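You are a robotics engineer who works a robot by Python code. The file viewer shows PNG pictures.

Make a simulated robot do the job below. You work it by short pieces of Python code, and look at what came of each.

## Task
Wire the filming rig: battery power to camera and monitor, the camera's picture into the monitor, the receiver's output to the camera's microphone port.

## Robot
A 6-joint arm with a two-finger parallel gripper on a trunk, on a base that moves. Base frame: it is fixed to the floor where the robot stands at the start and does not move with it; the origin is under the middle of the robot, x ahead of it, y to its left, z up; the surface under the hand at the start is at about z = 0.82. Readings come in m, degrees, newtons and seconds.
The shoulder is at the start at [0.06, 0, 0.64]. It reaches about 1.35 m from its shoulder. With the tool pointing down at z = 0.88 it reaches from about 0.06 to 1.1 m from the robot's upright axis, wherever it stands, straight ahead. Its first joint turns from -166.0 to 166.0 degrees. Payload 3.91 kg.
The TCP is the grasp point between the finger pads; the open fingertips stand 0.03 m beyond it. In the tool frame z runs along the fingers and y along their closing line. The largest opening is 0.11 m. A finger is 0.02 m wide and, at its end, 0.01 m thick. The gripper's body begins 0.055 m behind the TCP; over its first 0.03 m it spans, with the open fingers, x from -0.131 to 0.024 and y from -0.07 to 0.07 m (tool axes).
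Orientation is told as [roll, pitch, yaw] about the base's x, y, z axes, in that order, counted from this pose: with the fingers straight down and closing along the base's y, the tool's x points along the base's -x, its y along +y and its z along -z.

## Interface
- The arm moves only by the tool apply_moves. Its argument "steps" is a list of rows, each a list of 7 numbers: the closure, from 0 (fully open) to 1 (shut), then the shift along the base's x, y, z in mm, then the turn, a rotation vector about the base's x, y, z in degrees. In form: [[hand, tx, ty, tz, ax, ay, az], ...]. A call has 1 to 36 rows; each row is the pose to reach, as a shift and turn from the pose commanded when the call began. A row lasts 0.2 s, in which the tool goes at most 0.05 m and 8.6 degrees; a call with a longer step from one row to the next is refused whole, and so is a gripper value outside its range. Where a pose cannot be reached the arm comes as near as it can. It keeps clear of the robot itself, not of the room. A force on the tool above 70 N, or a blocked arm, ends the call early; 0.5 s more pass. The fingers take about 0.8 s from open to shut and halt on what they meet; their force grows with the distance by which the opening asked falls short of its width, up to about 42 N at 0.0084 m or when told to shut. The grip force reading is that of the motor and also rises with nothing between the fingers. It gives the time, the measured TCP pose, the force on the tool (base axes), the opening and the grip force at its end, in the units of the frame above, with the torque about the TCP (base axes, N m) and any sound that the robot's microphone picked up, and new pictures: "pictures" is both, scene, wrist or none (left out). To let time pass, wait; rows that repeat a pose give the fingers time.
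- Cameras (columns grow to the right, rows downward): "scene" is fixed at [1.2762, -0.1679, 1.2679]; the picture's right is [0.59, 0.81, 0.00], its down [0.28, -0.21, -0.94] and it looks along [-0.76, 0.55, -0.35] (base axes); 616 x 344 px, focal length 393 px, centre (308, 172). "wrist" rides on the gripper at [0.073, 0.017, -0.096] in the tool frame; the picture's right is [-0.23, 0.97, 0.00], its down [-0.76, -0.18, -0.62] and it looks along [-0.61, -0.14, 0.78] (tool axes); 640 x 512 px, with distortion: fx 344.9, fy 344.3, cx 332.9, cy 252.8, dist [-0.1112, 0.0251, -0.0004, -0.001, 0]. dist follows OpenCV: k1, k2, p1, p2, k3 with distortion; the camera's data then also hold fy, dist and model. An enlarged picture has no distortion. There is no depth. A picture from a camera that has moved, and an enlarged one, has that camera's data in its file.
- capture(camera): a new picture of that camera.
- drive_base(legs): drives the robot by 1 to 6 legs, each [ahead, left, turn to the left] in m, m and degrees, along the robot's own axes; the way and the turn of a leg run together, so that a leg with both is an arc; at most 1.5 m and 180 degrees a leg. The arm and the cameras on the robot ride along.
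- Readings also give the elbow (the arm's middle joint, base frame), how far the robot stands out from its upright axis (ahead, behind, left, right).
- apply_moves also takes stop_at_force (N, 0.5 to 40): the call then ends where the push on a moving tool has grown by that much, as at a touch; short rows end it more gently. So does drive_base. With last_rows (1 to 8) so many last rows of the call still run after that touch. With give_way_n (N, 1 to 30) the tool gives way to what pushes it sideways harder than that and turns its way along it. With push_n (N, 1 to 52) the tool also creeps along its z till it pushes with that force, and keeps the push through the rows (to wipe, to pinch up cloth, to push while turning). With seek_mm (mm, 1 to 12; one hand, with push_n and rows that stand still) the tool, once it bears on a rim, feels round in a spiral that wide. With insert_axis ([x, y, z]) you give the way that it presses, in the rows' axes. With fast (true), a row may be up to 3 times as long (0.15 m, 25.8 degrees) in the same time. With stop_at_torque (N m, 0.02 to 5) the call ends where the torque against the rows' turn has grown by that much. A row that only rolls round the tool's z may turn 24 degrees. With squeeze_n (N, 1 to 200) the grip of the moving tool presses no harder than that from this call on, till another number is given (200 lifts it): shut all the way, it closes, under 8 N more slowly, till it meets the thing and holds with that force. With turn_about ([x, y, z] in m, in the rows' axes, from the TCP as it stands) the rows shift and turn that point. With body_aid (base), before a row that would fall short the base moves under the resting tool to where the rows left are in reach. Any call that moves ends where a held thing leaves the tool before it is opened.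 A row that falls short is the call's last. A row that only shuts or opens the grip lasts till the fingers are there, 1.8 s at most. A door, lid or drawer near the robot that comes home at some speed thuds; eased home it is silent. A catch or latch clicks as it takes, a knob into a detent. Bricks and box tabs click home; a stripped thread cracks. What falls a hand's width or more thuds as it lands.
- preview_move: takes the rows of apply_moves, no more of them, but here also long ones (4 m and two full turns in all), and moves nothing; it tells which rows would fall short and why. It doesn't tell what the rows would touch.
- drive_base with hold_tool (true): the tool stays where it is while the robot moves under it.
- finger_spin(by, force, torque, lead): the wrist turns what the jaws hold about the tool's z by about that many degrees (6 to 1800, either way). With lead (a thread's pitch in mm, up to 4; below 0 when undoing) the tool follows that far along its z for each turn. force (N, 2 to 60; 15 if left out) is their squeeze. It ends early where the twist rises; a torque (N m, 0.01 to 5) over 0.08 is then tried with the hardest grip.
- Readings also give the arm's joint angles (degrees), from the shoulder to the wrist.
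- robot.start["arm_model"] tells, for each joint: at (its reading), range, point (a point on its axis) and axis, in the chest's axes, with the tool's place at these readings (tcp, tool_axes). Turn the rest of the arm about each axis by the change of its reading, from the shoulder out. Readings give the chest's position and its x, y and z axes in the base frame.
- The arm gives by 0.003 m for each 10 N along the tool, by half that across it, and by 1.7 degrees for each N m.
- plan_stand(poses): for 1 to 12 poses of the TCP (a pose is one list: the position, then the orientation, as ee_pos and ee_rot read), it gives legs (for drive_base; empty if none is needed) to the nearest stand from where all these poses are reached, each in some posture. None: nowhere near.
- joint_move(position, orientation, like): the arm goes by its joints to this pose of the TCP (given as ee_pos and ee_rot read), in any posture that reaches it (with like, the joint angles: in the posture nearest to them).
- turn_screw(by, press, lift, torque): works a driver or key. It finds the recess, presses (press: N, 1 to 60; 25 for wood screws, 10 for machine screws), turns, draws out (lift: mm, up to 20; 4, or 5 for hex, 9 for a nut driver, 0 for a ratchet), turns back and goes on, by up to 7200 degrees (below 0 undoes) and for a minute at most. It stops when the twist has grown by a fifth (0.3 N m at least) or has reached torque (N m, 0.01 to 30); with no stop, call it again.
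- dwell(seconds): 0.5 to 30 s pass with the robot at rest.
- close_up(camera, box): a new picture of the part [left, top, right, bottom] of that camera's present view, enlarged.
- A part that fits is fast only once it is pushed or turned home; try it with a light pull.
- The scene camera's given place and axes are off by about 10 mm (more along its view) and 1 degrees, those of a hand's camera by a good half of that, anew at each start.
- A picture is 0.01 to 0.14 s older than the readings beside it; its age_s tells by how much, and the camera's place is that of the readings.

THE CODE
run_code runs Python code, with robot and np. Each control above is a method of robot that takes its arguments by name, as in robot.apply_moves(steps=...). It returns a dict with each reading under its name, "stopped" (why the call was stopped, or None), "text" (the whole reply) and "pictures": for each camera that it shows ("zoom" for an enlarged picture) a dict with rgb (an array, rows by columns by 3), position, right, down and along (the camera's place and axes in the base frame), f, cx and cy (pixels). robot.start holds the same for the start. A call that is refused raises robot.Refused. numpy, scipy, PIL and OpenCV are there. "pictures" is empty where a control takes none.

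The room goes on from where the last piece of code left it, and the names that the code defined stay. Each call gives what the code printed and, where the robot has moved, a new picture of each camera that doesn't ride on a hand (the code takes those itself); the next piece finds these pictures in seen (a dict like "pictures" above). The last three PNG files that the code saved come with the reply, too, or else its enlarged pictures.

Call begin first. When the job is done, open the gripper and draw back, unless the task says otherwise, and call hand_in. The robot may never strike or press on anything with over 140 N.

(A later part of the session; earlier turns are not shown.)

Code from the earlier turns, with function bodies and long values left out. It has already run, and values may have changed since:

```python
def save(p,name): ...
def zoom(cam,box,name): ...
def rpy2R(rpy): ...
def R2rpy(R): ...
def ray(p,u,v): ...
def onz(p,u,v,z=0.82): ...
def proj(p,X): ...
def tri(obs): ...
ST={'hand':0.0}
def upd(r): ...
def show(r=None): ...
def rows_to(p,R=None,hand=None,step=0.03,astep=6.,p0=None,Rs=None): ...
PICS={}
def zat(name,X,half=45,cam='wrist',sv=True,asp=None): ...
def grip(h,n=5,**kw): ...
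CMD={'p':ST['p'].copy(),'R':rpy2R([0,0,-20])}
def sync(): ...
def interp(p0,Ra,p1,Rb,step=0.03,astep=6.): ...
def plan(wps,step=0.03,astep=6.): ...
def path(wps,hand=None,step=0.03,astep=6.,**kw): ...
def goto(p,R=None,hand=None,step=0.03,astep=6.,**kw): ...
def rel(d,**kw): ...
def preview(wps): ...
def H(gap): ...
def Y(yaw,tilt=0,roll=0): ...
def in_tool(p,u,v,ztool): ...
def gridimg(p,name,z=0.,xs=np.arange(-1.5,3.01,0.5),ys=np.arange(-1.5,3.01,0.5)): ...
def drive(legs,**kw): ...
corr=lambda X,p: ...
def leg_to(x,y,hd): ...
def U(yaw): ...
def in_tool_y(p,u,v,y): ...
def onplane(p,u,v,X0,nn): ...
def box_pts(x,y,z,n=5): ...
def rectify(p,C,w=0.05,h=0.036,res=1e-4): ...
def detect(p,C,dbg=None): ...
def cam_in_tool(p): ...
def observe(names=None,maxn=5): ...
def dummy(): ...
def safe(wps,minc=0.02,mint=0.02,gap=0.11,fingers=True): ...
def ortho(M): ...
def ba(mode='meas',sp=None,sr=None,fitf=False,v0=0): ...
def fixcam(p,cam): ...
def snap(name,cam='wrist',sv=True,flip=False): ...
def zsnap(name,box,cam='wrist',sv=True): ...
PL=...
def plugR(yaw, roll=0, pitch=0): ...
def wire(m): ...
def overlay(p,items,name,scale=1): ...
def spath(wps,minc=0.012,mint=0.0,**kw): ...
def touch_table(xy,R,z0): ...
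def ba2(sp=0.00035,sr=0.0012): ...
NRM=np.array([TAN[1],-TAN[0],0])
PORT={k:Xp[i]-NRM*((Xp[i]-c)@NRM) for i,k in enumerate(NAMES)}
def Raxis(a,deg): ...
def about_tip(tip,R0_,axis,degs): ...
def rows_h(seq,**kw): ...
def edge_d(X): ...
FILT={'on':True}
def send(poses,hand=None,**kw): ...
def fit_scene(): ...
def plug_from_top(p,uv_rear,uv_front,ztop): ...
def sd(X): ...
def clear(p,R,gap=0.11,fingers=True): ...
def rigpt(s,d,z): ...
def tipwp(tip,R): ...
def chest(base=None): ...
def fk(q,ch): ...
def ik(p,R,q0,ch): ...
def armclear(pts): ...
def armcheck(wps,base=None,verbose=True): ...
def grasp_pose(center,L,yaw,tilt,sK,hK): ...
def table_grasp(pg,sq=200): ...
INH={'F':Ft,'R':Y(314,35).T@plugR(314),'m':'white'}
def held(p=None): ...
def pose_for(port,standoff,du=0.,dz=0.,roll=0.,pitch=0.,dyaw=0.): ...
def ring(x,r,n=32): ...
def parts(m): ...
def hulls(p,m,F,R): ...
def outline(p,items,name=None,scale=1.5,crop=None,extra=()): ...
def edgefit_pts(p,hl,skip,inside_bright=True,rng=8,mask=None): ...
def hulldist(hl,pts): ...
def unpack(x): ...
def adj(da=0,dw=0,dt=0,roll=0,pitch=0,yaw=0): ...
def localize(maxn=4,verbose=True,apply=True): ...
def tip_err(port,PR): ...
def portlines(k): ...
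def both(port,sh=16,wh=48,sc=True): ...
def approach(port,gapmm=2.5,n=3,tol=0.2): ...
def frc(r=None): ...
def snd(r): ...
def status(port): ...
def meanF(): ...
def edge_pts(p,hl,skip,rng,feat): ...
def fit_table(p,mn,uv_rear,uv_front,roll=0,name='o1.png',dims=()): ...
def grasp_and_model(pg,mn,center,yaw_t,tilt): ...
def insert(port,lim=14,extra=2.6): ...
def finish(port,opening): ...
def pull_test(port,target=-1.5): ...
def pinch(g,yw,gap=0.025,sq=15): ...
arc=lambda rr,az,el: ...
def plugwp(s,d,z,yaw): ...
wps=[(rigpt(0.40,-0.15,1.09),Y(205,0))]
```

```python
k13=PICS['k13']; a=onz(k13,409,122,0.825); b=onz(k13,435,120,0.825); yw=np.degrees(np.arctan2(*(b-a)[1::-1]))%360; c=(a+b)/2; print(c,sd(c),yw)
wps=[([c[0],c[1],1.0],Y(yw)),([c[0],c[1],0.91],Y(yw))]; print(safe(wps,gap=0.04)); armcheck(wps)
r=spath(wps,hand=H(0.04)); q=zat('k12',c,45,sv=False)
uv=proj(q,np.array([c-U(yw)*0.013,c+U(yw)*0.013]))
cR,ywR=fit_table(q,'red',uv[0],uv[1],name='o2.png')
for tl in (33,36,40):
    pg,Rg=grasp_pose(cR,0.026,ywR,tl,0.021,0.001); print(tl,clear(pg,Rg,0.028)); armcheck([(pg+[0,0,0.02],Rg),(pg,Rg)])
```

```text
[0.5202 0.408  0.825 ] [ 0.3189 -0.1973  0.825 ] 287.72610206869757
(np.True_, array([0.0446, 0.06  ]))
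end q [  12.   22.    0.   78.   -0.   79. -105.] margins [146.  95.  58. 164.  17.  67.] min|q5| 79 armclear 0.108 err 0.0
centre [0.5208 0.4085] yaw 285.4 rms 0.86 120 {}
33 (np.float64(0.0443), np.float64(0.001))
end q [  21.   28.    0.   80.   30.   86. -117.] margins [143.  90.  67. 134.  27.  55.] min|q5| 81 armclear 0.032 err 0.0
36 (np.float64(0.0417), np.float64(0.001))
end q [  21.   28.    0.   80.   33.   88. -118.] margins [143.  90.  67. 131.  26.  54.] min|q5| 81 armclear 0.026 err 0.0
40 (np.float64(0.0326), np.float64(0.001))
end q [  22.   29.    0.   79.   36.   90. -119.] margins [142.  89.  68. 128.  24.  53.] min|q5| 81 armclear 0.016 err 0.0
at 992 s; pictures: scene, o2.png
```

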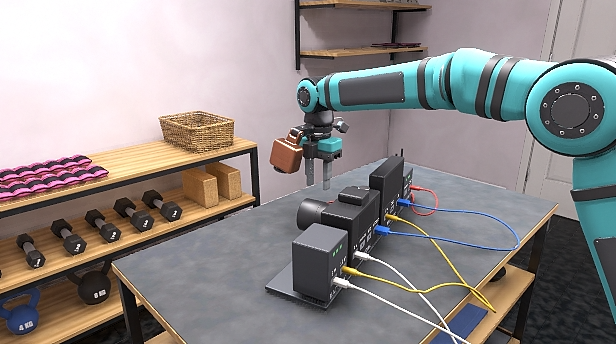

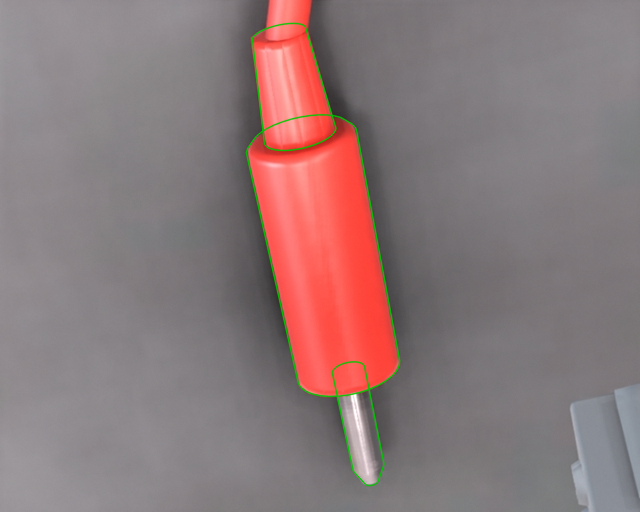

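```python
pg,Rg=grasp_pose(cR,0.026,ywR,34,0.021,0.001)
wps=[(pg+U(ywR)*0.02+[0,0,0.05],Rg),(pg+[0,0,0.012],Rg)]
r=spath(wps,hand=H(0.028),step=0.01,astep=4)
q=grasp_and_model(pg,'red',cR,ywR,34)
adj(dt=-1.3)
CN=rigpt(0.494,-0.114,0.85)
def plugw(X,z,yaw):
    R=plugR(yaw)@INH['R'].T; return (np.array([X[0],X[1],z])-R@INH['F'],R)
wps=[(CMD['p']+[0,0,0.02],None)]+[plugw(CN+U(az)*rr,z,hd) for az,rr,z,hd in [(250,0.19,0.85,265),(225,0.18,0.855,240),(195,0.18,0.855,210),(165,0.19,0.855,180),(135,0.21,0.855,155),(110,0.24,0.86,135),(92,0.27,0.88,125)]]
print(safe(wps,gap=0.011)); armcheck(wps)
ok=safe(wps,0.012,0.0,gap=0.011)[0] and armcheck(wps,verbose=False); print(ok)
if ok:
    r=spath(wps,step=0.008,astep=3,stop_at_force=5); show(); snap('k13'); zsnap('k15',[330,110,520,240],'scene')
```

```text
STOP: stopped in row 15: the force on the tool changed by as much as was asked; the commanded pose now lies on the row's line, as far along as the tool got
K at touch 0.0005817906757513702
pos [0.5168 0.4244 0.8504] rot [0.0, -34.3, -74.7] F [0.0, 0.2, 0.1] T [-0.01, -0.02, -0.01] gap 0.009 gF 42.4 q [21.2, 27.5, 0.0, 79.9, 31.6, 87.0, -117.5] stopped None
(np.False_, array([0.0505, 0.011 ]))
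end q [ 38.  21.   0.  84. -24.  47.  45.] margins [126.  88.  63. 129.  27.  56.] min|q5| 42 armclear 0.038 err 0.0
True
pos [0.5288 0.8472 0.9051] rot [0.1, -34.6, 124.7] F [-0.8, -0.1, -0.3] T [-0.02, -0.02, 0.01] gap 0.009 gF 42.0 q [37.6, 21.2, 0.0, 83.9, -24.2, 47.2, 44.8] stopped None
at 1027 s; pictures: scene, o1.png, k13.png, k15.png
```

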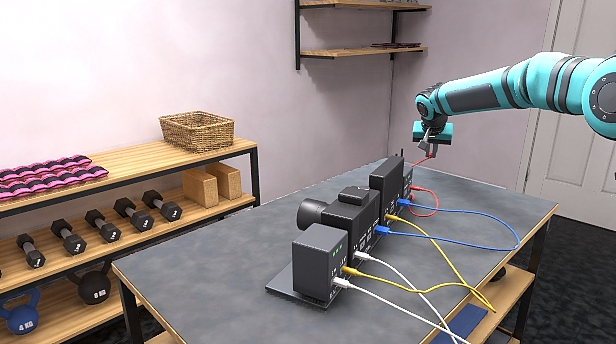

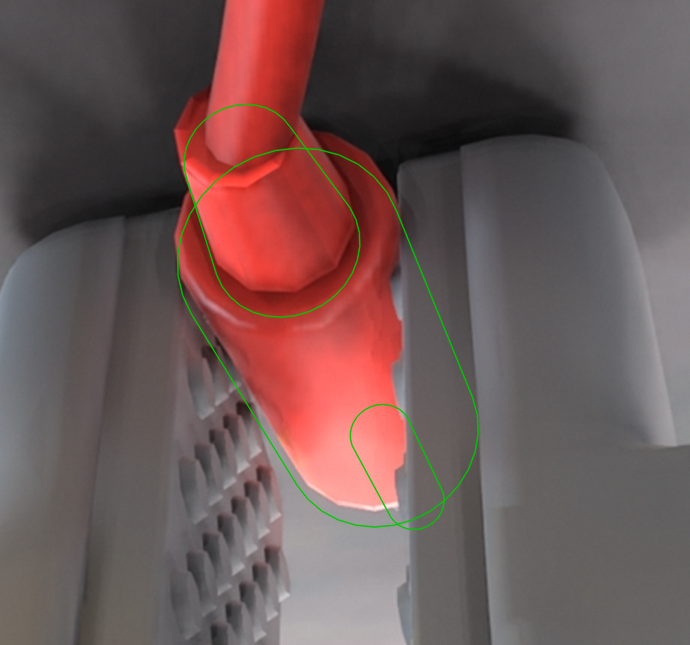

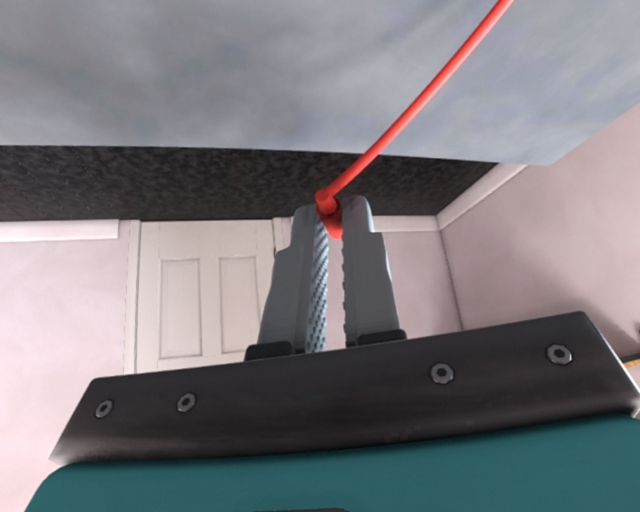

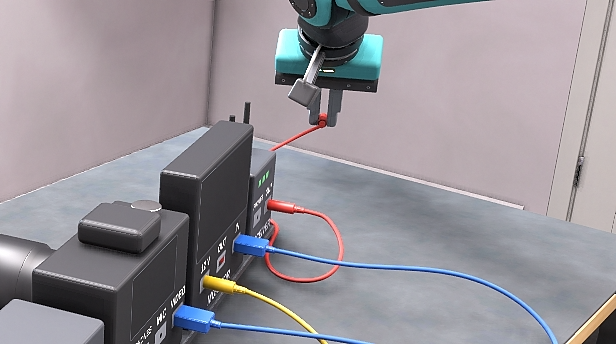

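```python
snap('w.png','wrist')
snap('s.png','scene')
zat('z.png',rigpt(0.5,-0.05,0.85),90,'scene')
```

```text
at 1027 s; pictures: w.png.png, s.png.png, z.png.png
```

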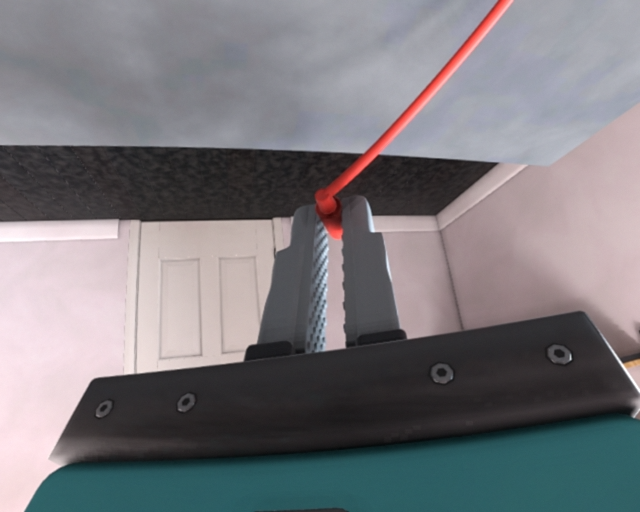

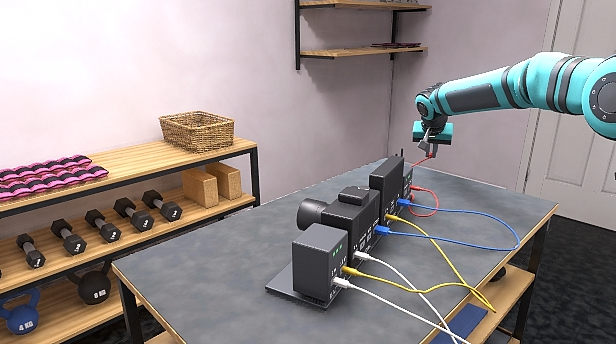

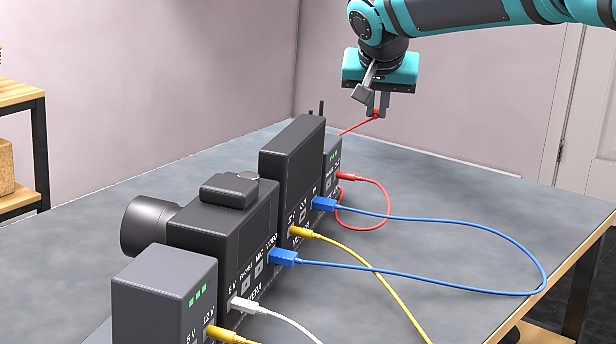

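```python
print(CMD, INH)
print(sd(CMD['p']), sd(CMD['p']+CMD['R']@INH['F']))
show()
```

```text
{'p': array([0.5287, 0.8474, 0.9056]), 'R': array([[ 0.4738, -0.8192, -0.3232],
       [-0.6767, -0.5736,  0.4616],
       [-0.5636,  0.    , -0.8261]])} {'F': array([-0.0098,  0.    ,  0.038 ]), 'R': array([[-0.8261,  0.    , -0.5636],
       [ 0.    ,  1.    ,  0.    ],
       [ 0.5636,  0.    , -0.8261]]), 'm': 'red'}
[ 0.7129 -0.0026  0.9056] [ 0.742  -0.0076  0.8797]
pos [0.5288 0.8472 0.9051] rot [0.1, -34.6, 124.7] F [-0.8, -0.1, -0.3] T [-0.02, -0.02, 0.01] gap 0.009 gF 42.0 q [37.6, 21.2, 0.0, 83.9, -24.2, 47.2, 44.8] stopped None
at 1027 s; pictures: none, as the robot has not moved
```

```python
print(PL['red'])
F=CMD['p']+CMD['R']@INH['F']; Rp=CMD['R']@INH['R']; boot=F-Rp[:,0]*0.04
print('boot',sd(boot))
for nm in ('w.png','z.png'):
    p=PICS[nm]
    for lab,X in (('corner',rigpt(0.494,-0.114,0.825)),('front',rigpt(0.494,0.0,0.825)),('f2',rigpt(0.5,0.05,0.822))):
        print(nm,lab,[np.round(proj(p,boot+(X-boot)*t)[0]).tolist() for t in (0,0.1,0.2,0.3,0.5,1)])
zat('z',rigpt(0.6,-0.05,0.86),30,'scene')
```

```text
{'L': np.float64(0.026013884164253286), 'W': np.float64(0.011100685928272973), 'T': np.float64(0.011100685928272973), 'tl': 0.014, 'tw': 0.0035, 'tt': 0.0035, 'round': True, 'bl': 0.01, 'b0': 0.0036, 'b1': 0.0026, 'ch': 0.001, 'cl': 0.002}
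boot [ 0.7026 -0.0008  0.8797]
w.png corner [[320.0, 191.0], [349.0, 141.0], [388.0, 73.0], [443.0, -18.0], [970.0, -997.0], [-1527.0, 3246.0]]
w.png front [[320.0, 191.0], [314.0, 145.0], [305.0, 82.0], [293.0, -5.0], [211.0, -592.0], [484.0, 1412.0]]
w.png f2 [[320.0, 191.0], [298.0, 147.0], [269.0, 89.0], [229.0, 9.0], [-10.0, -477.0], [1361.0, 2264.0]]
z.png corner [[376.0, 119.0], [366.0, 125.0], [355.0, 131.0], [344.0, 136.0], [322.0, 149.0], [264.0, 181.0]]
z.png front [[376.0, 119.0], [373.0, 126.0], [369.0, 133.0], [366.0, 140.0], [359.0, 154.0], [339.0, 195.0]]
z.png f2 [[376.0, 119.0], [376.0, 126.0], [376.0, 134.0], [376.0, 141.0], [376.0, 157.0], [375.0, 202.0]]
at 1027 s; pictures: z.png
```

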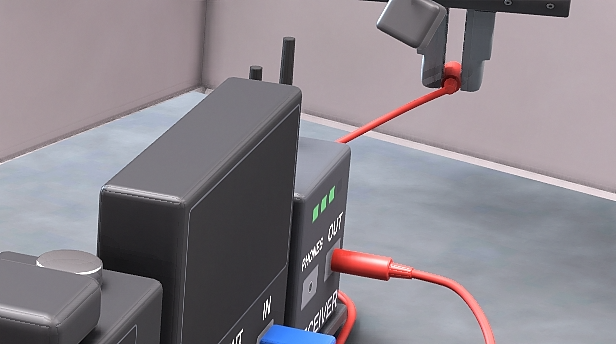

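```python
wps=[plugwp(0.72,-0.01,0.89,160),plugwp(0.68,-0.03,0.90,200),plugwp(0.645,-0.035,0.905,235)]
print(safe(wps,0.012,0.0,0.01), armcheck(wps))
if armcheck(wps,verbose=False):
    r=spath(wps,step=0.015,astep=5,stop_at_force=4); show()
    snap('w','wrist'); zat('z',rigpt(0.5,0.0,0.85),60,'scene')
```

```text
end q [ 47.  26.   0.  74.  35.  80. -93.] margins [117.  92.  59. 129.  35.  79.] min|q5| 40 armclear 0.103 err 0.0
(np.True_, array([0.0692, 0.056 ])) True
pos [0.5452 0.7958 0.9318] rot [-0.2, -34.5, -125.2] F [-0.1, -0.1, -0.1] T [0.03, -0.04, -0.03] gap 0.009 gF 41.9 q [46.7, 25.7, 0.0, 74.3, 35.1, 79.4, -93.1] stopped None
at 1032 s; pictures: scene, w.png, z.png
```

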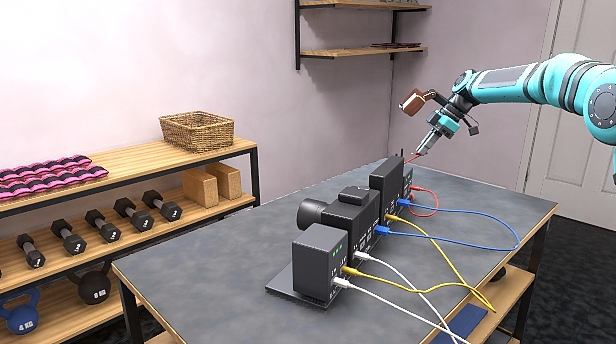

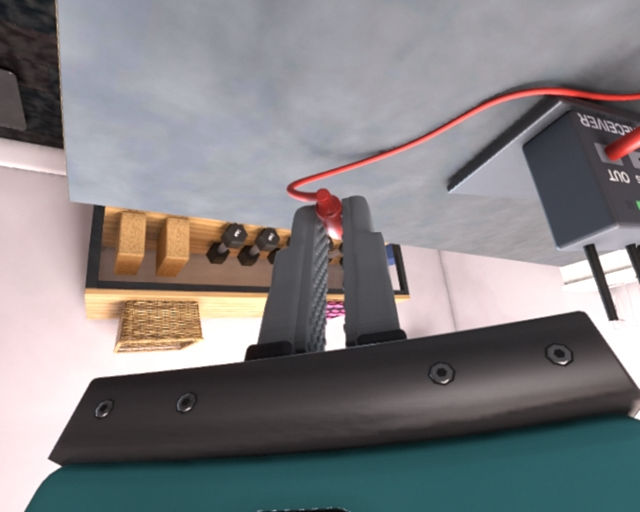

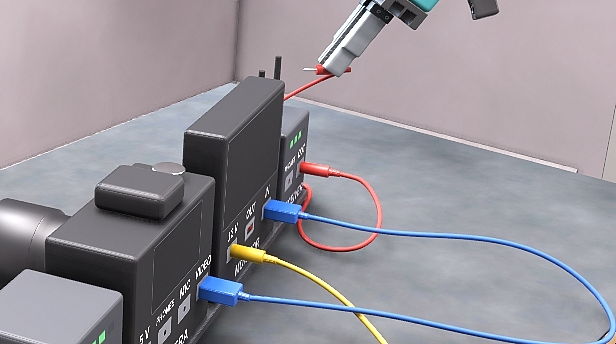

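```python
wps=[plugwp(0.66,0.06,0.92,215),plugwp(0.62,0.16,0.96,205),plugwp(0.56,0.22,1.0,205)]
print(safe(wps,0.012,0.0,0.01), armcheck(wps))
if armcheck(wps,verbose=False):
    r=spath(wps,step=0.015,astep=5,stop_at_force=3); show()
    snap('w','wrist'); zat('z',rigpt(0.45,0.12,0.9),70,'scene')
```

```text
end q [ 61.  -1.   0. 100.  34.  72. -79.] margins [103.  83.  47. 129.  39.  82.] min|q5| 68 armclear 0.226 err 0.0
(np.True_, array([0.1382, 0.0823])) True
pos [0.822  0.8159 1.0259] rot [0.1, -34.5, -155.1] F [-0.5, 0.2, -0.1] T [-0.04, 0.03, 0.03] gap 0.0093 gF 42.0 q [61.0, -0.8, 0.0, 99.5, 34.3, 72.0, -79.1] stopped None
at 1045 s; pictures: scene, w.png, z.png
```

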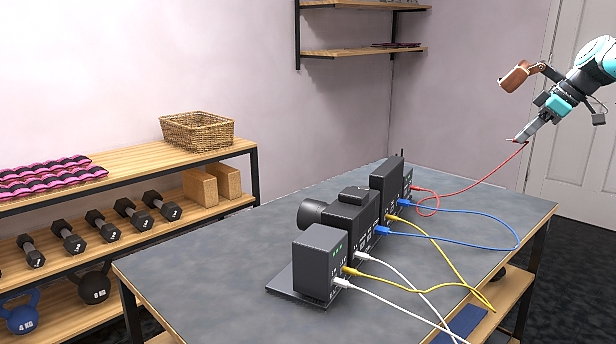

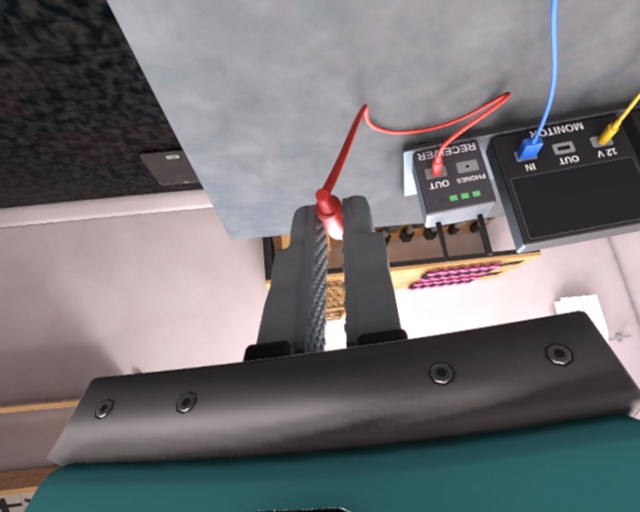

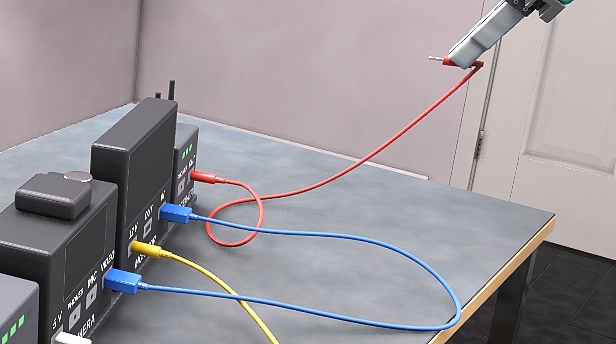

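```python
wps=[plugwp(0.50,0.27,1.04,205),plugwp(0.42,0.30,1.08,205)]
print(safe(wps,0.012,0.0,0.01), armcheck(wps))
if armcheck(wps,verbose=False):
    r=spath(wps,step=0.012,astep=5,stop_at_force=2.5); show()
    snap('w','wrist'); zat('z',rigpt(0.42,0.15,0.94),85,'scene')
```

```text
end q [ 64. -16.   0. 105.  33.  82. -77.] margins [100.  68.  42. 130.  33.  93.] min|q5| 73 armclear 0.317 err 0.0
(np.True_, array([0.2514, 0.1799])) True
pos [0.9535 0.7253 1.1057] rot [0.1, -34.5, -155.1] F [-0.7, 0.2, 0.4] T [-0.02, 0.01, 0.04] gap 0.0093 gF 41.6 q [65.1, -15.7, 0.0, 105.0, 33.6, 82.2, -77.2] stopped None
at 1053 s; pictures: scene, w.png, z.png
```

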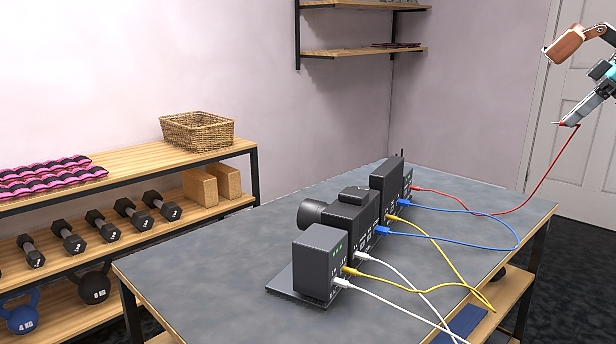

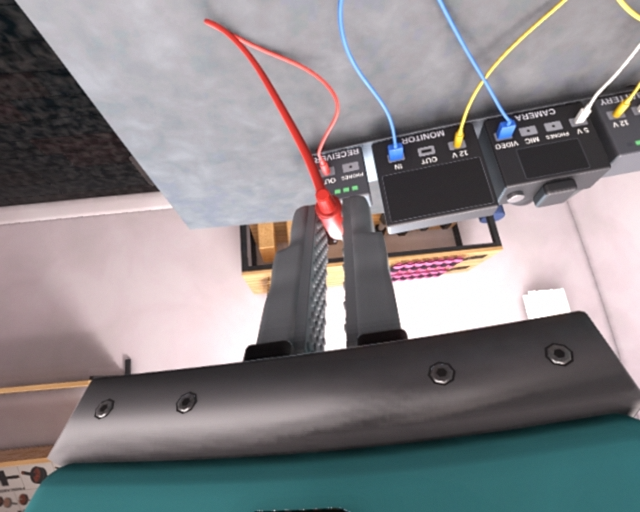

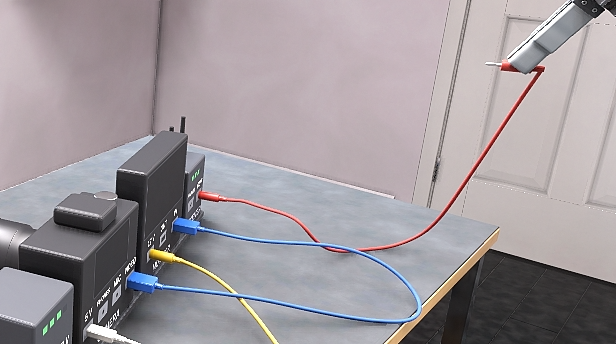

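```python
wps=[plugwp(0.30,0.24,1.08,205),plugwp(0.19,0.15,1.02,205),plugwp(0.167,0.085,0.93,205.2),pose_for('CMIC',0.034)]
print(safe(wps,0.012,0.0,0.01), armcheck(wps))
print(armcheck(wps+[pose_for('CMIC',0.0)]))
print(ST['r'].keys())
```

```text
end q [ 13. -15.   0. 127.  21.  38. -37.] margins [103.  57.  20. 131.  34.  98.] min|q5| 38 armclear 0.149 err 0.0
(np.True_, array([0.0306, 0.0415])) True
end q [ 11. -12.   0. 125.  20.  37. -35.] margins [103.  57.  20. 131.  34.  98.] min|q5| 37 armclear 0.119 err 0.0
True
dict_keys(['stopped', 'text', 'clock', 'ee_pos', 'ee_rot', 'force', 'wrist_torque', 'finger_gap', 'finger_force', 'joint angles', 'elbow', "joints allow a turn about the tool's z of", 'robot x, y, heading', 'stands out', 'chest position', 'chest axes', 'pictures'])
at 1053 s; pictures: none, as the robot has not moved
```

```python
r=spath(wps[:3],step=0.015,astep=5,stop_at_force=3); show()
if not r['stopped']:
    r=spath(wps[3:],step=0.008,astep=5,stop_at_force=3); show()
if not r['stopped']:
    FILT['on']=False; PR=localize(); tip_err('CMIC',PR); both('CMIC'); snap('w')
```

```text
pos [0.867  0.4033 0.9556] rot [0.0, -34.5, -155.0] F [0.1, 0.5, -0.2] T [-0.03, 0.0, -0.01] gap 0.0093 gF 42.5 q [16.4, -22.1, 0.0, 125.4, 20.2, 46.9, -36.4] stopped None
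pos [0.8231 0.3797 0.8913] rot [0.0, -34.5, -155.0] F [-0.8, -1.2, 0.2] T [0.0, 0.02, -0.03] gap 0.0093 gF 42.5 q [13.2, -15.8, 0.0, 127.7, 21.4, 37.7, -36.6] stopped None
loc [('CPH', 340), ('MOUT', 340)] corr s,d,z [ 1.42 -0.22  0.66] res [0.05, 0.04] vs CMD [-0.16  0.6   0.48]
tip rel. port: s -0.15  d 20.48  z 0.37 mm; roll -0.0 pitch 0.2 yaw -0.4
at 1074 s; pictures: scene, o2.png, o1.png, w.png
```

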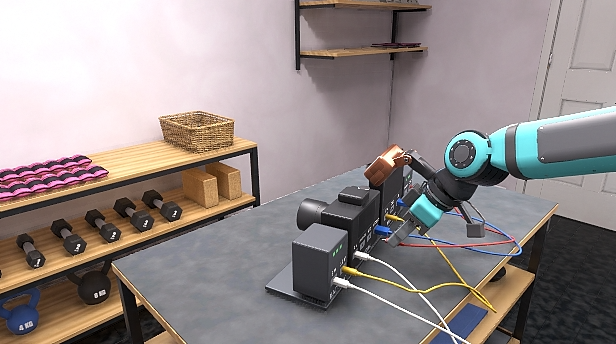

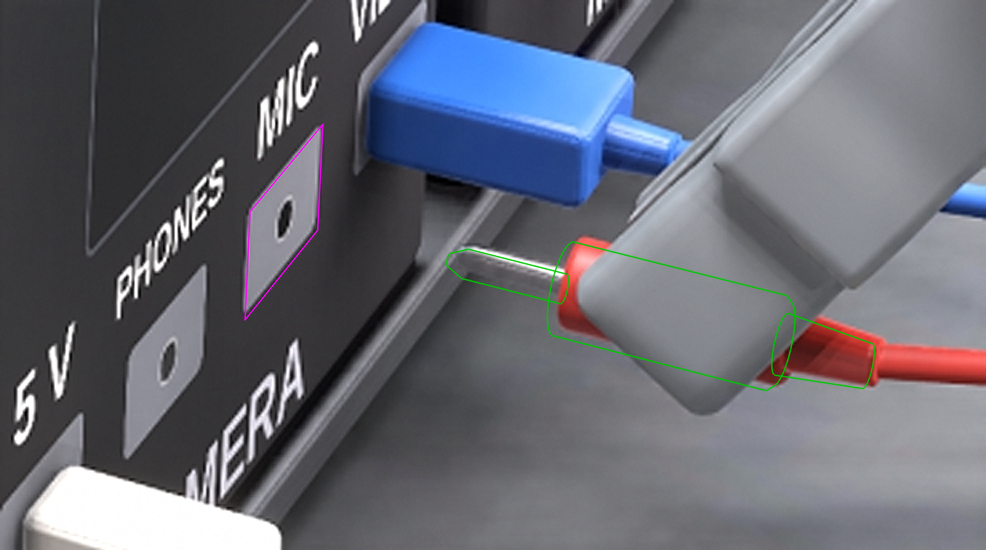

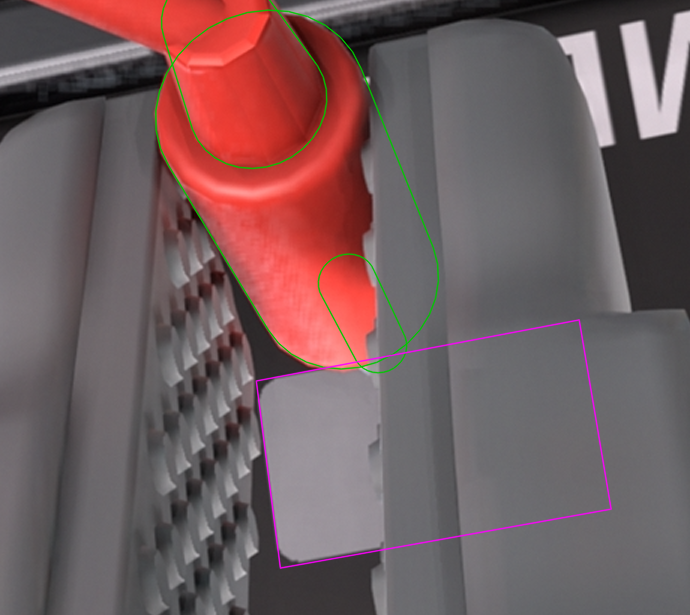

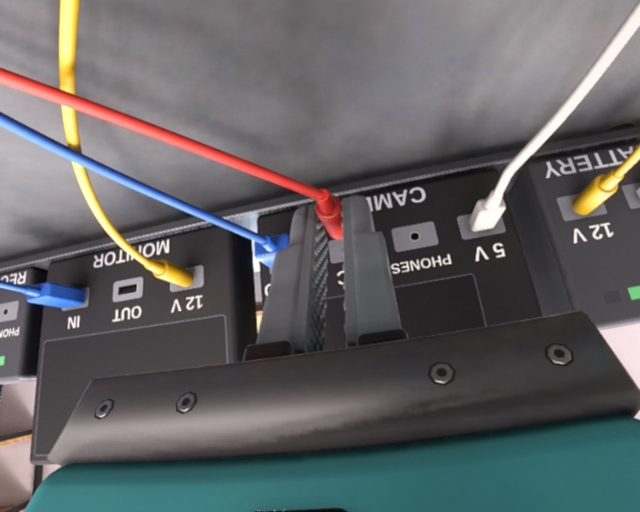

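```python
adj(da=-0.7,dt=0.3)
ok=approach('CMIC',3.0,n=4,tol=0.25); print(ok); both('CMIC'); show()
```

```text
tip rel. port: s 0.41  d 2.60  z 0.76 mm; roll -0.0 pitch 0.2 yaw 0.1
tip rel. port: s 0.34  d 3.40  z -0.50 mm; roll -0.2 pitch -0.3 yaw 0.2
tip rel. port: s -0.22  d 2.96  z -0.63 mm; roll 0.0 pitch 0.0 yaw 0.2
tip rel. port: s -0.24  d 3.23  z 0.08 mm; roll -0.0 pitch -0.0 yaw -0.4
True
pos [0.8064 0.3733 0.8922] rot [0.0, -34.3, -155.2] F [-0.7, 0.0, -0.9] T [-0.03, -0.02, 0.02] gap 0.0093 gF 41.9 q [12.3, -14.1, 0.0, 126.3, 20.8, 37.3, -35.4] stopped None
at 1078 s; pictures: scene, o2.png, o1.png
```

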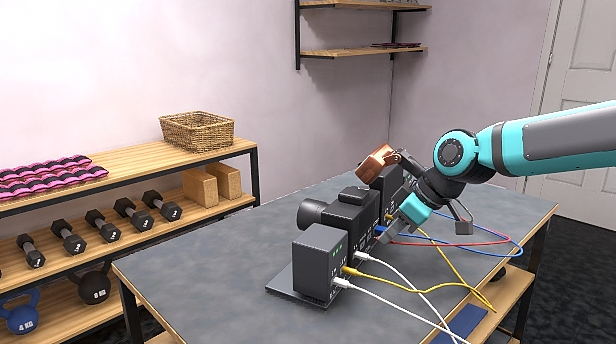

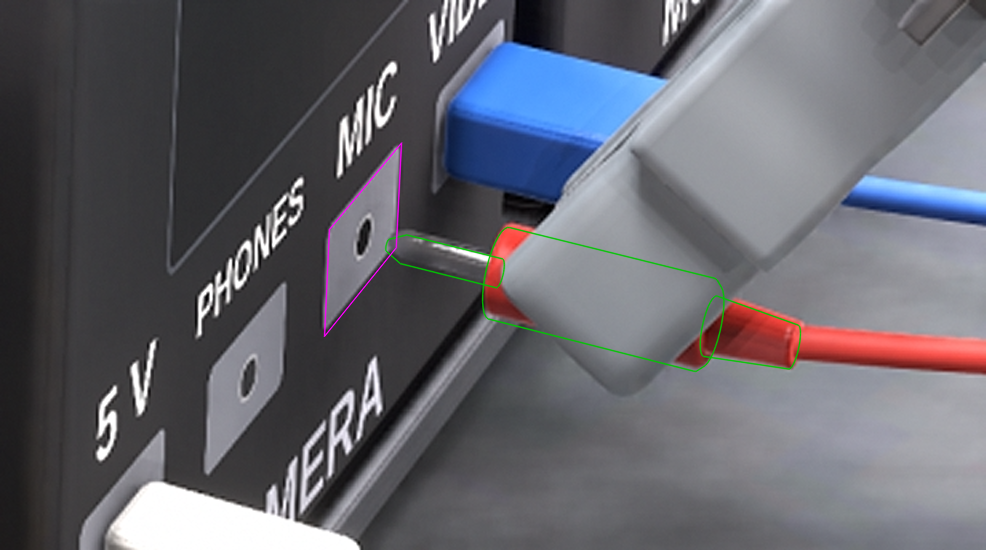

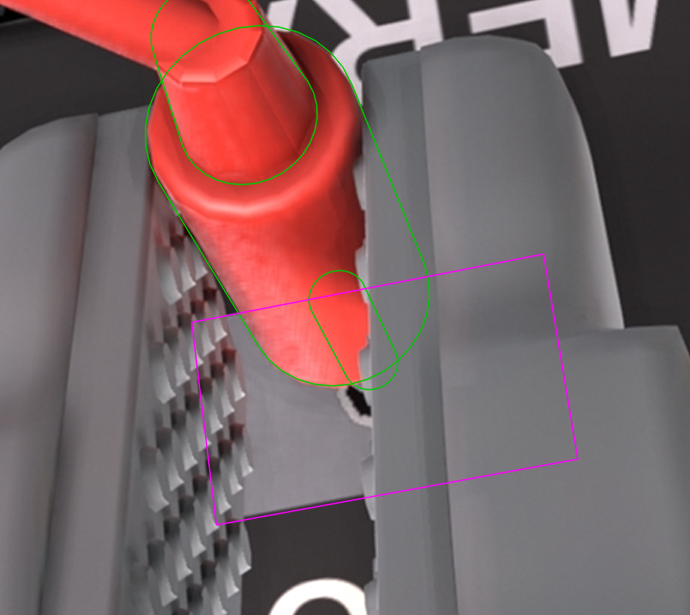

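```python
insert('CMIC',lim=14); both('CMIC'); show()
```

```text
F s 0.3 d -0.6 z -0.9 gap 0.0093
tip rel. port: s -0.24  d 3.23  z 0.11 mm; roll -0.0 pitch -0.0 yaw -0.4
SOUND ['heard: snap']
F s -0.2 d 9.1 z -3.3 gap 0.0093
tip rel. port: s 0.05  d -14.17  z -0.32 mm; roll 0.1 pitch -0.7 yaw -0.4
pos [0.7899 0.3674 0.8905] rot [0.3, -33.6, -155.2] F [8.3, 3.7, -3.3] T [0.2, -0.3, -0.01] gap 0.0093 gF 42.3 q [11.3, -12.2, 0.0, 124.6, 19.5, 37.4, -33.5] stopped None
at 1084 s; pictures: scene, o2.png, o1.png
```

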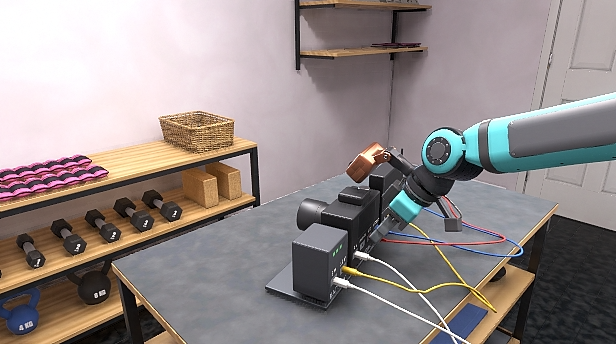

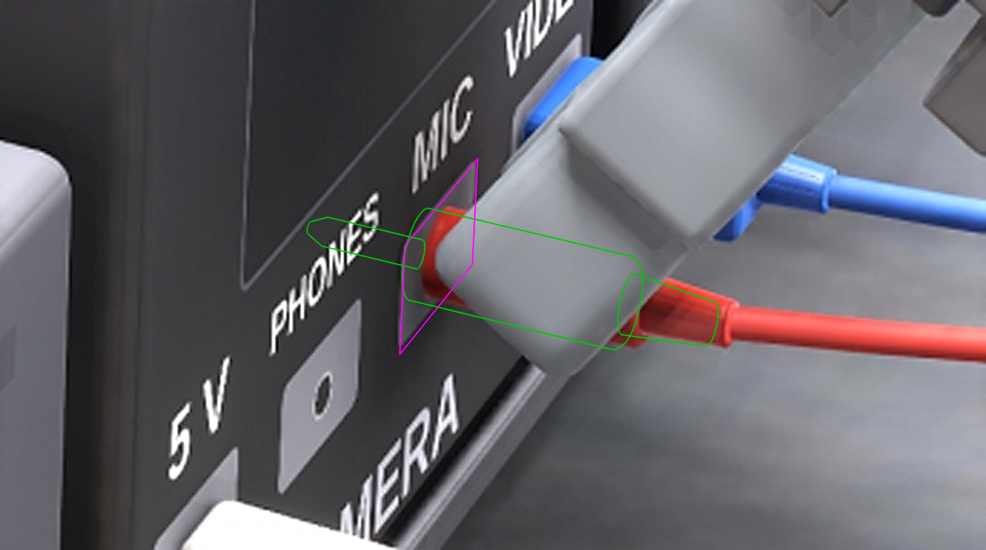

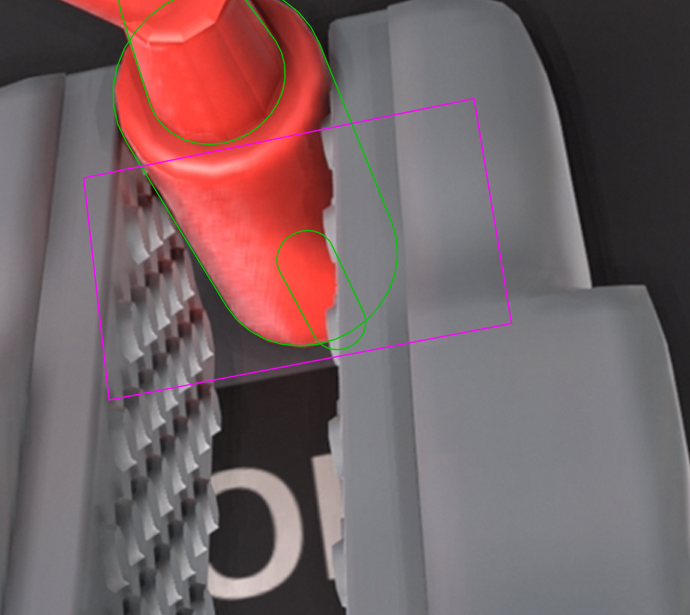

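```python
finish('CMIC',0.018); show()
zat('z',PORT['CMIC']+NRM*0.01,24,'scene'); snap('w')
```

```text
pull [1.7, 2.4, 1.7, -1.5]
F s 0.7 d -1.5 z -2.7 gap 0.0093
tip rel. port: s 0.03  d -14.38  z -0.23 mm; roll 0.1 pitch -0.1 yaw -0.4
press 3.1
F s -1.0 d 3.1 z -4.2 gap 0.0093
tip rel. port: s 0.05  d -14.30  z -0.14 mm; roll 0.2 pitch -0.3 yaw -0.3
F s 0.8 d -1.0 z -0.2 0.0185
pos [0.8075 0.3737 0.9213] rot [0.5, -34.4, -155.4] F [0.9, -0.1, -0.3] T [-0.01, -0.04, 0.01] gap 0.0185 gF 0.0 q [12.4, -15.1, 0.0, 123.9, 19.6, 40.5, -33.7] stopped None
at 1094 s; pictures: scene, z.png, w.png
```

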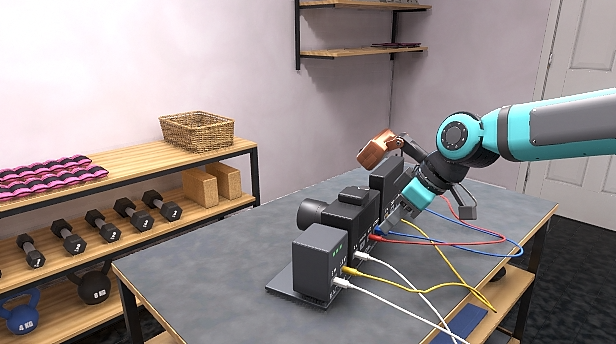

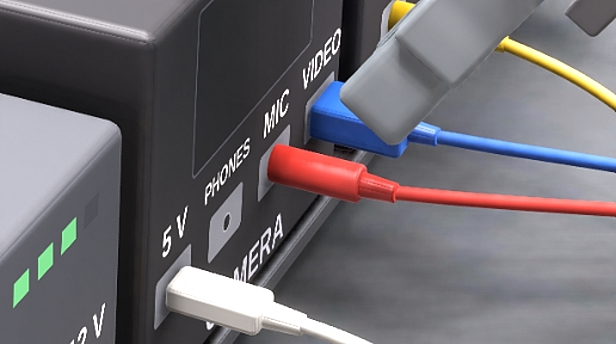

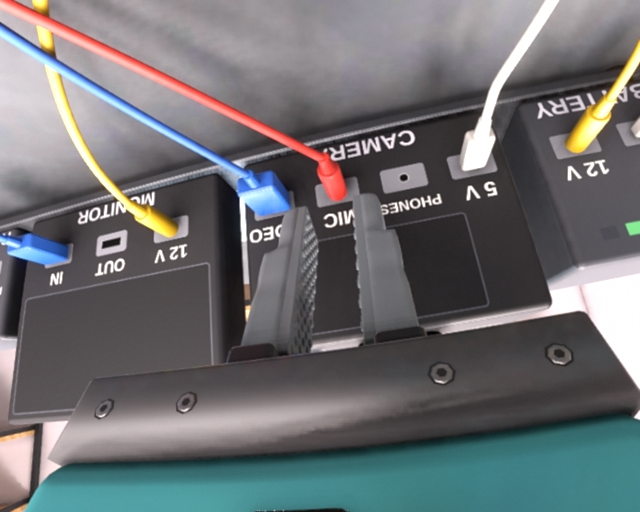

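```python
R0=CMD['R'].copy(); p0=CMD['p'].copy()
wps=[(p0-R0[:,2]*0.06,R0),(rigpt(0.22,0.17,1.08),Y(205.2,15))]
print(safe(wps,0.012,0.0,0.02), armcheck(wps))
r=spath(wps,step=0.015,astep=4,stop_at_force=4); show()
r=grip(0,5); show()
snap('w')
zat('z1',rigpt(0.09,0.015,0.866),36,'scene')
zat('z2',rigpt(0.36,0.015,0.866),26,'scene')
```

```text
end q [ 10. -11.   0. 102. -19. 100. 135.] margins [150.  63.  24. 137.  15.  37.] min|q5| 43 armclear 0.178 err 0.0
(np.True_, array([0.0285, 0.0785])) True
pos [0.8941 0.4742 1.0797] rot [7.0, -20.3, 47.2] F [-0.1, -0.3, -0.3] T [-0.02, -0.01, 0.0] gap 0.0185 gF 0.1 q [10.5, -11.9, 0.0, 102.3, -19.1, 99.4, 134.4] stopped None
pos [0.8946 0.4746 1.0809] rot [6.8, -20.3, 47.4] F [-0.5, 0.6, 0.4] T [-0.03, -0.02, -0.01] gap 0.1099 gF 0.1 q [10.5, -11.8, 0.0, 102.2, -19.1, 99.5, 134.4] stopped None
at 1107 s; pictures: scene, w.png, z1.png, z2.png
```

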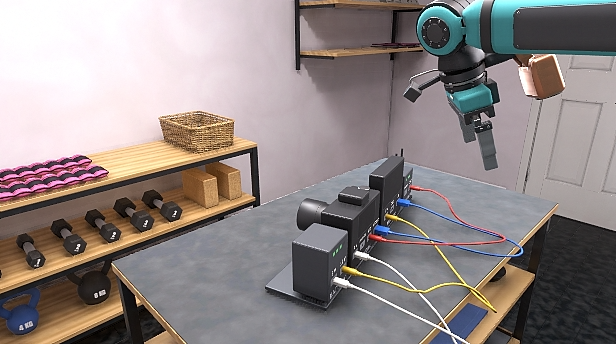

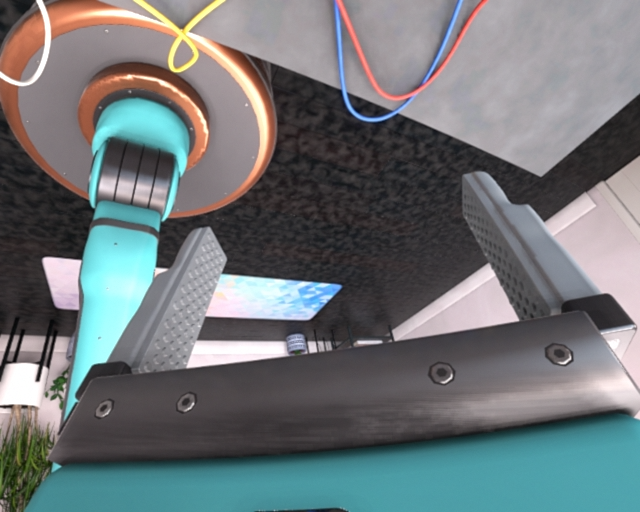

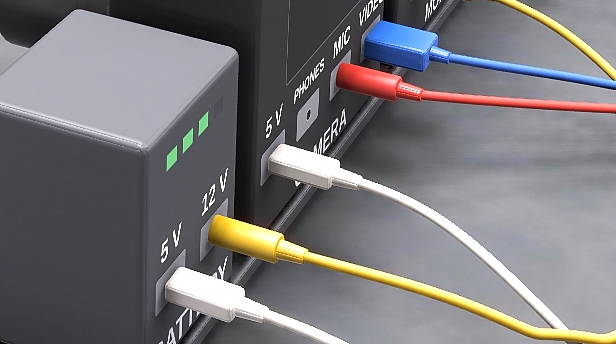

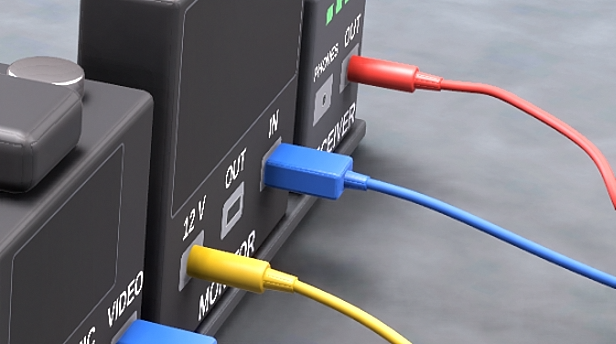

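```python
R0=np.diag([-1.,1.,-1.])
print(np.round(rpy2R(ST['r']['ee_rot'])-CMD['R'],3))
robot.dwell(seconds=5)
from PIL import Image
import cv2
tiles=[]
for k,m in (('B5','white'),('B12','yellow'),('C5','white'),('CMIC','red'),('CVID','blue'),('M12','yellow'),('MIN','blue'),('ROUT','red')):
    z=zat('_z',PORT[k]+NRM*0.012,13,'scene',sv=False)
    im=cv2.resize(z['rgb'],(500,280),interpolation=cv2.INTER_CUBIC).copy()
    cv2.putText(im,k,(5,22),cv2.FONT_HERSHEY_SIMPLEX,0.7,(0,255,0),2); tiles.append(im)
Image.fromarray(np.vstack([np.hstack(tiles[i:i+2]) for i in range(0,8,2)])).save('all.png')
```

```text
[[ 0.005 -0.005 -0.007]
 [-0.006 -0.007  0.001]
 [ 0.003  0.003 -0.001]]
at 1112 s; pictures: scene, all.png
```

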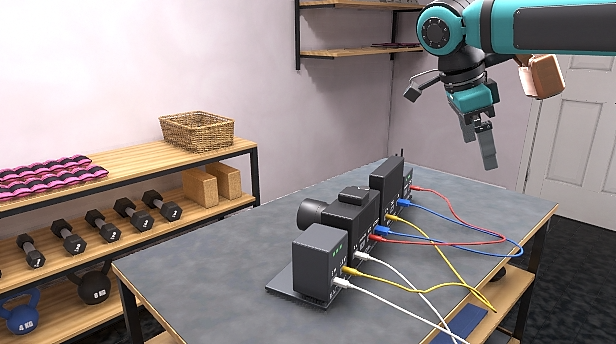

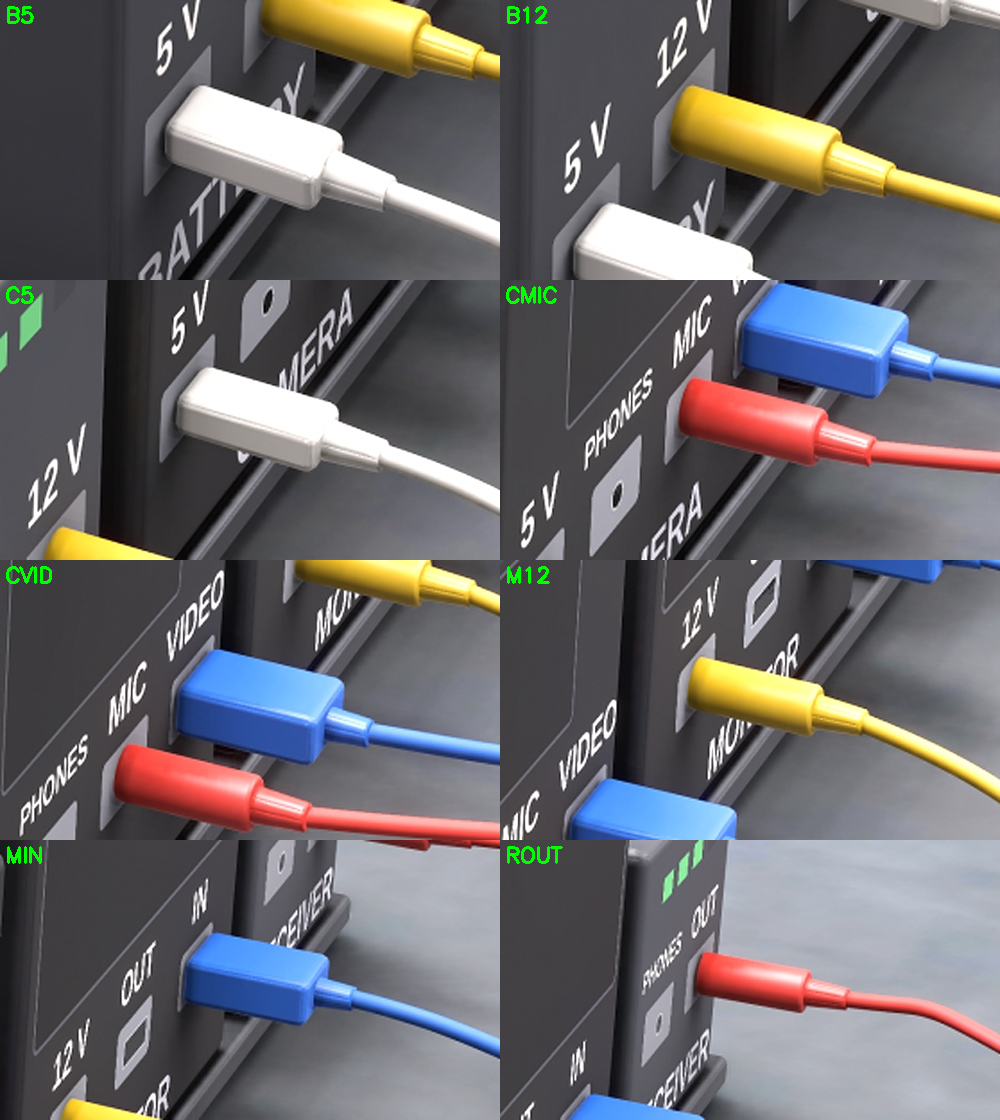

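```python
a=robot.start['pictures']['scene']['rgb']; b=snap('_t','scene',sv=False)['rgb']
d=np.abs(cv2.GaussianBlur(a,(3,3),0).astype(int)-cv2.GaussianBlur(b,(3,3),0).astype(int)).max(2)
dd=np.repeat(np.clip(d*4,0,255).astype(np.uint8)[:,:,None],3,2)
Image.fromarray(np.vstack([a,b,dd])).resize((924,1548)).save('cmp.png')
print(clear(CMD['p'],CMD['R'],0.11)); show()
```

```text
(np.float64(0.1636), np.float64(0.2212))
pos [0.8946 0.4746 1.0809] rot [6.8, -20.3, 47.4] F [-0.5, 0.6, 0.4] T [-0.03, -0.02, -0.01] gap 0.1099 gF 0.1 q [10.5, -11.8, 0.0, 102.2, -19.1, 99.5, 134.4] stopped None
at 1112 s; pictures: cmp.png
```

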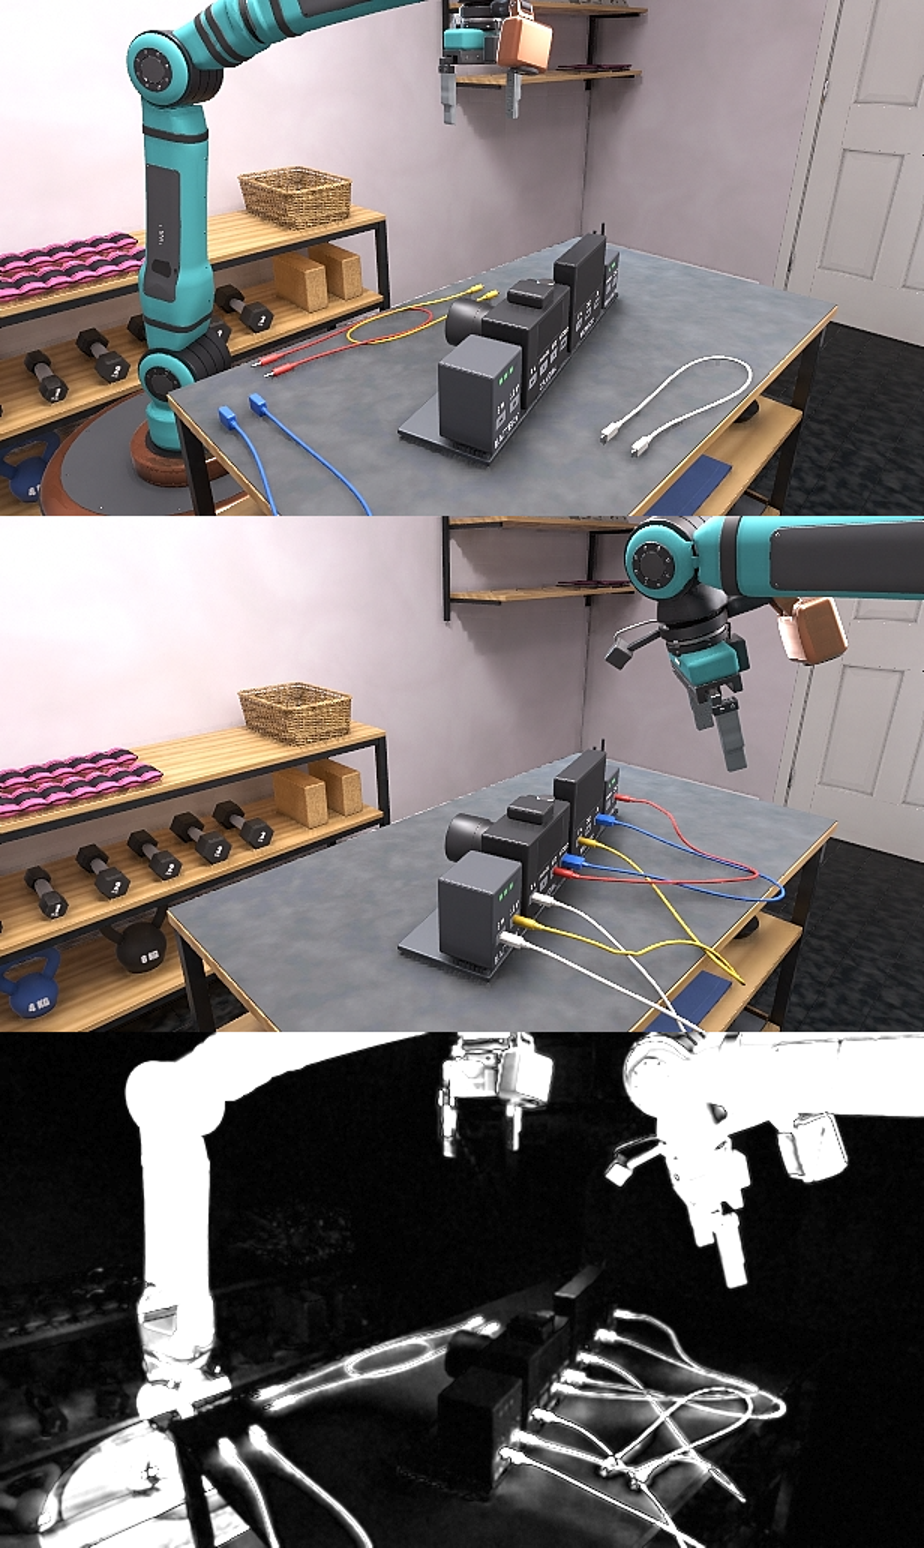

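Request:
hand_in()

```text
Handed in.
```

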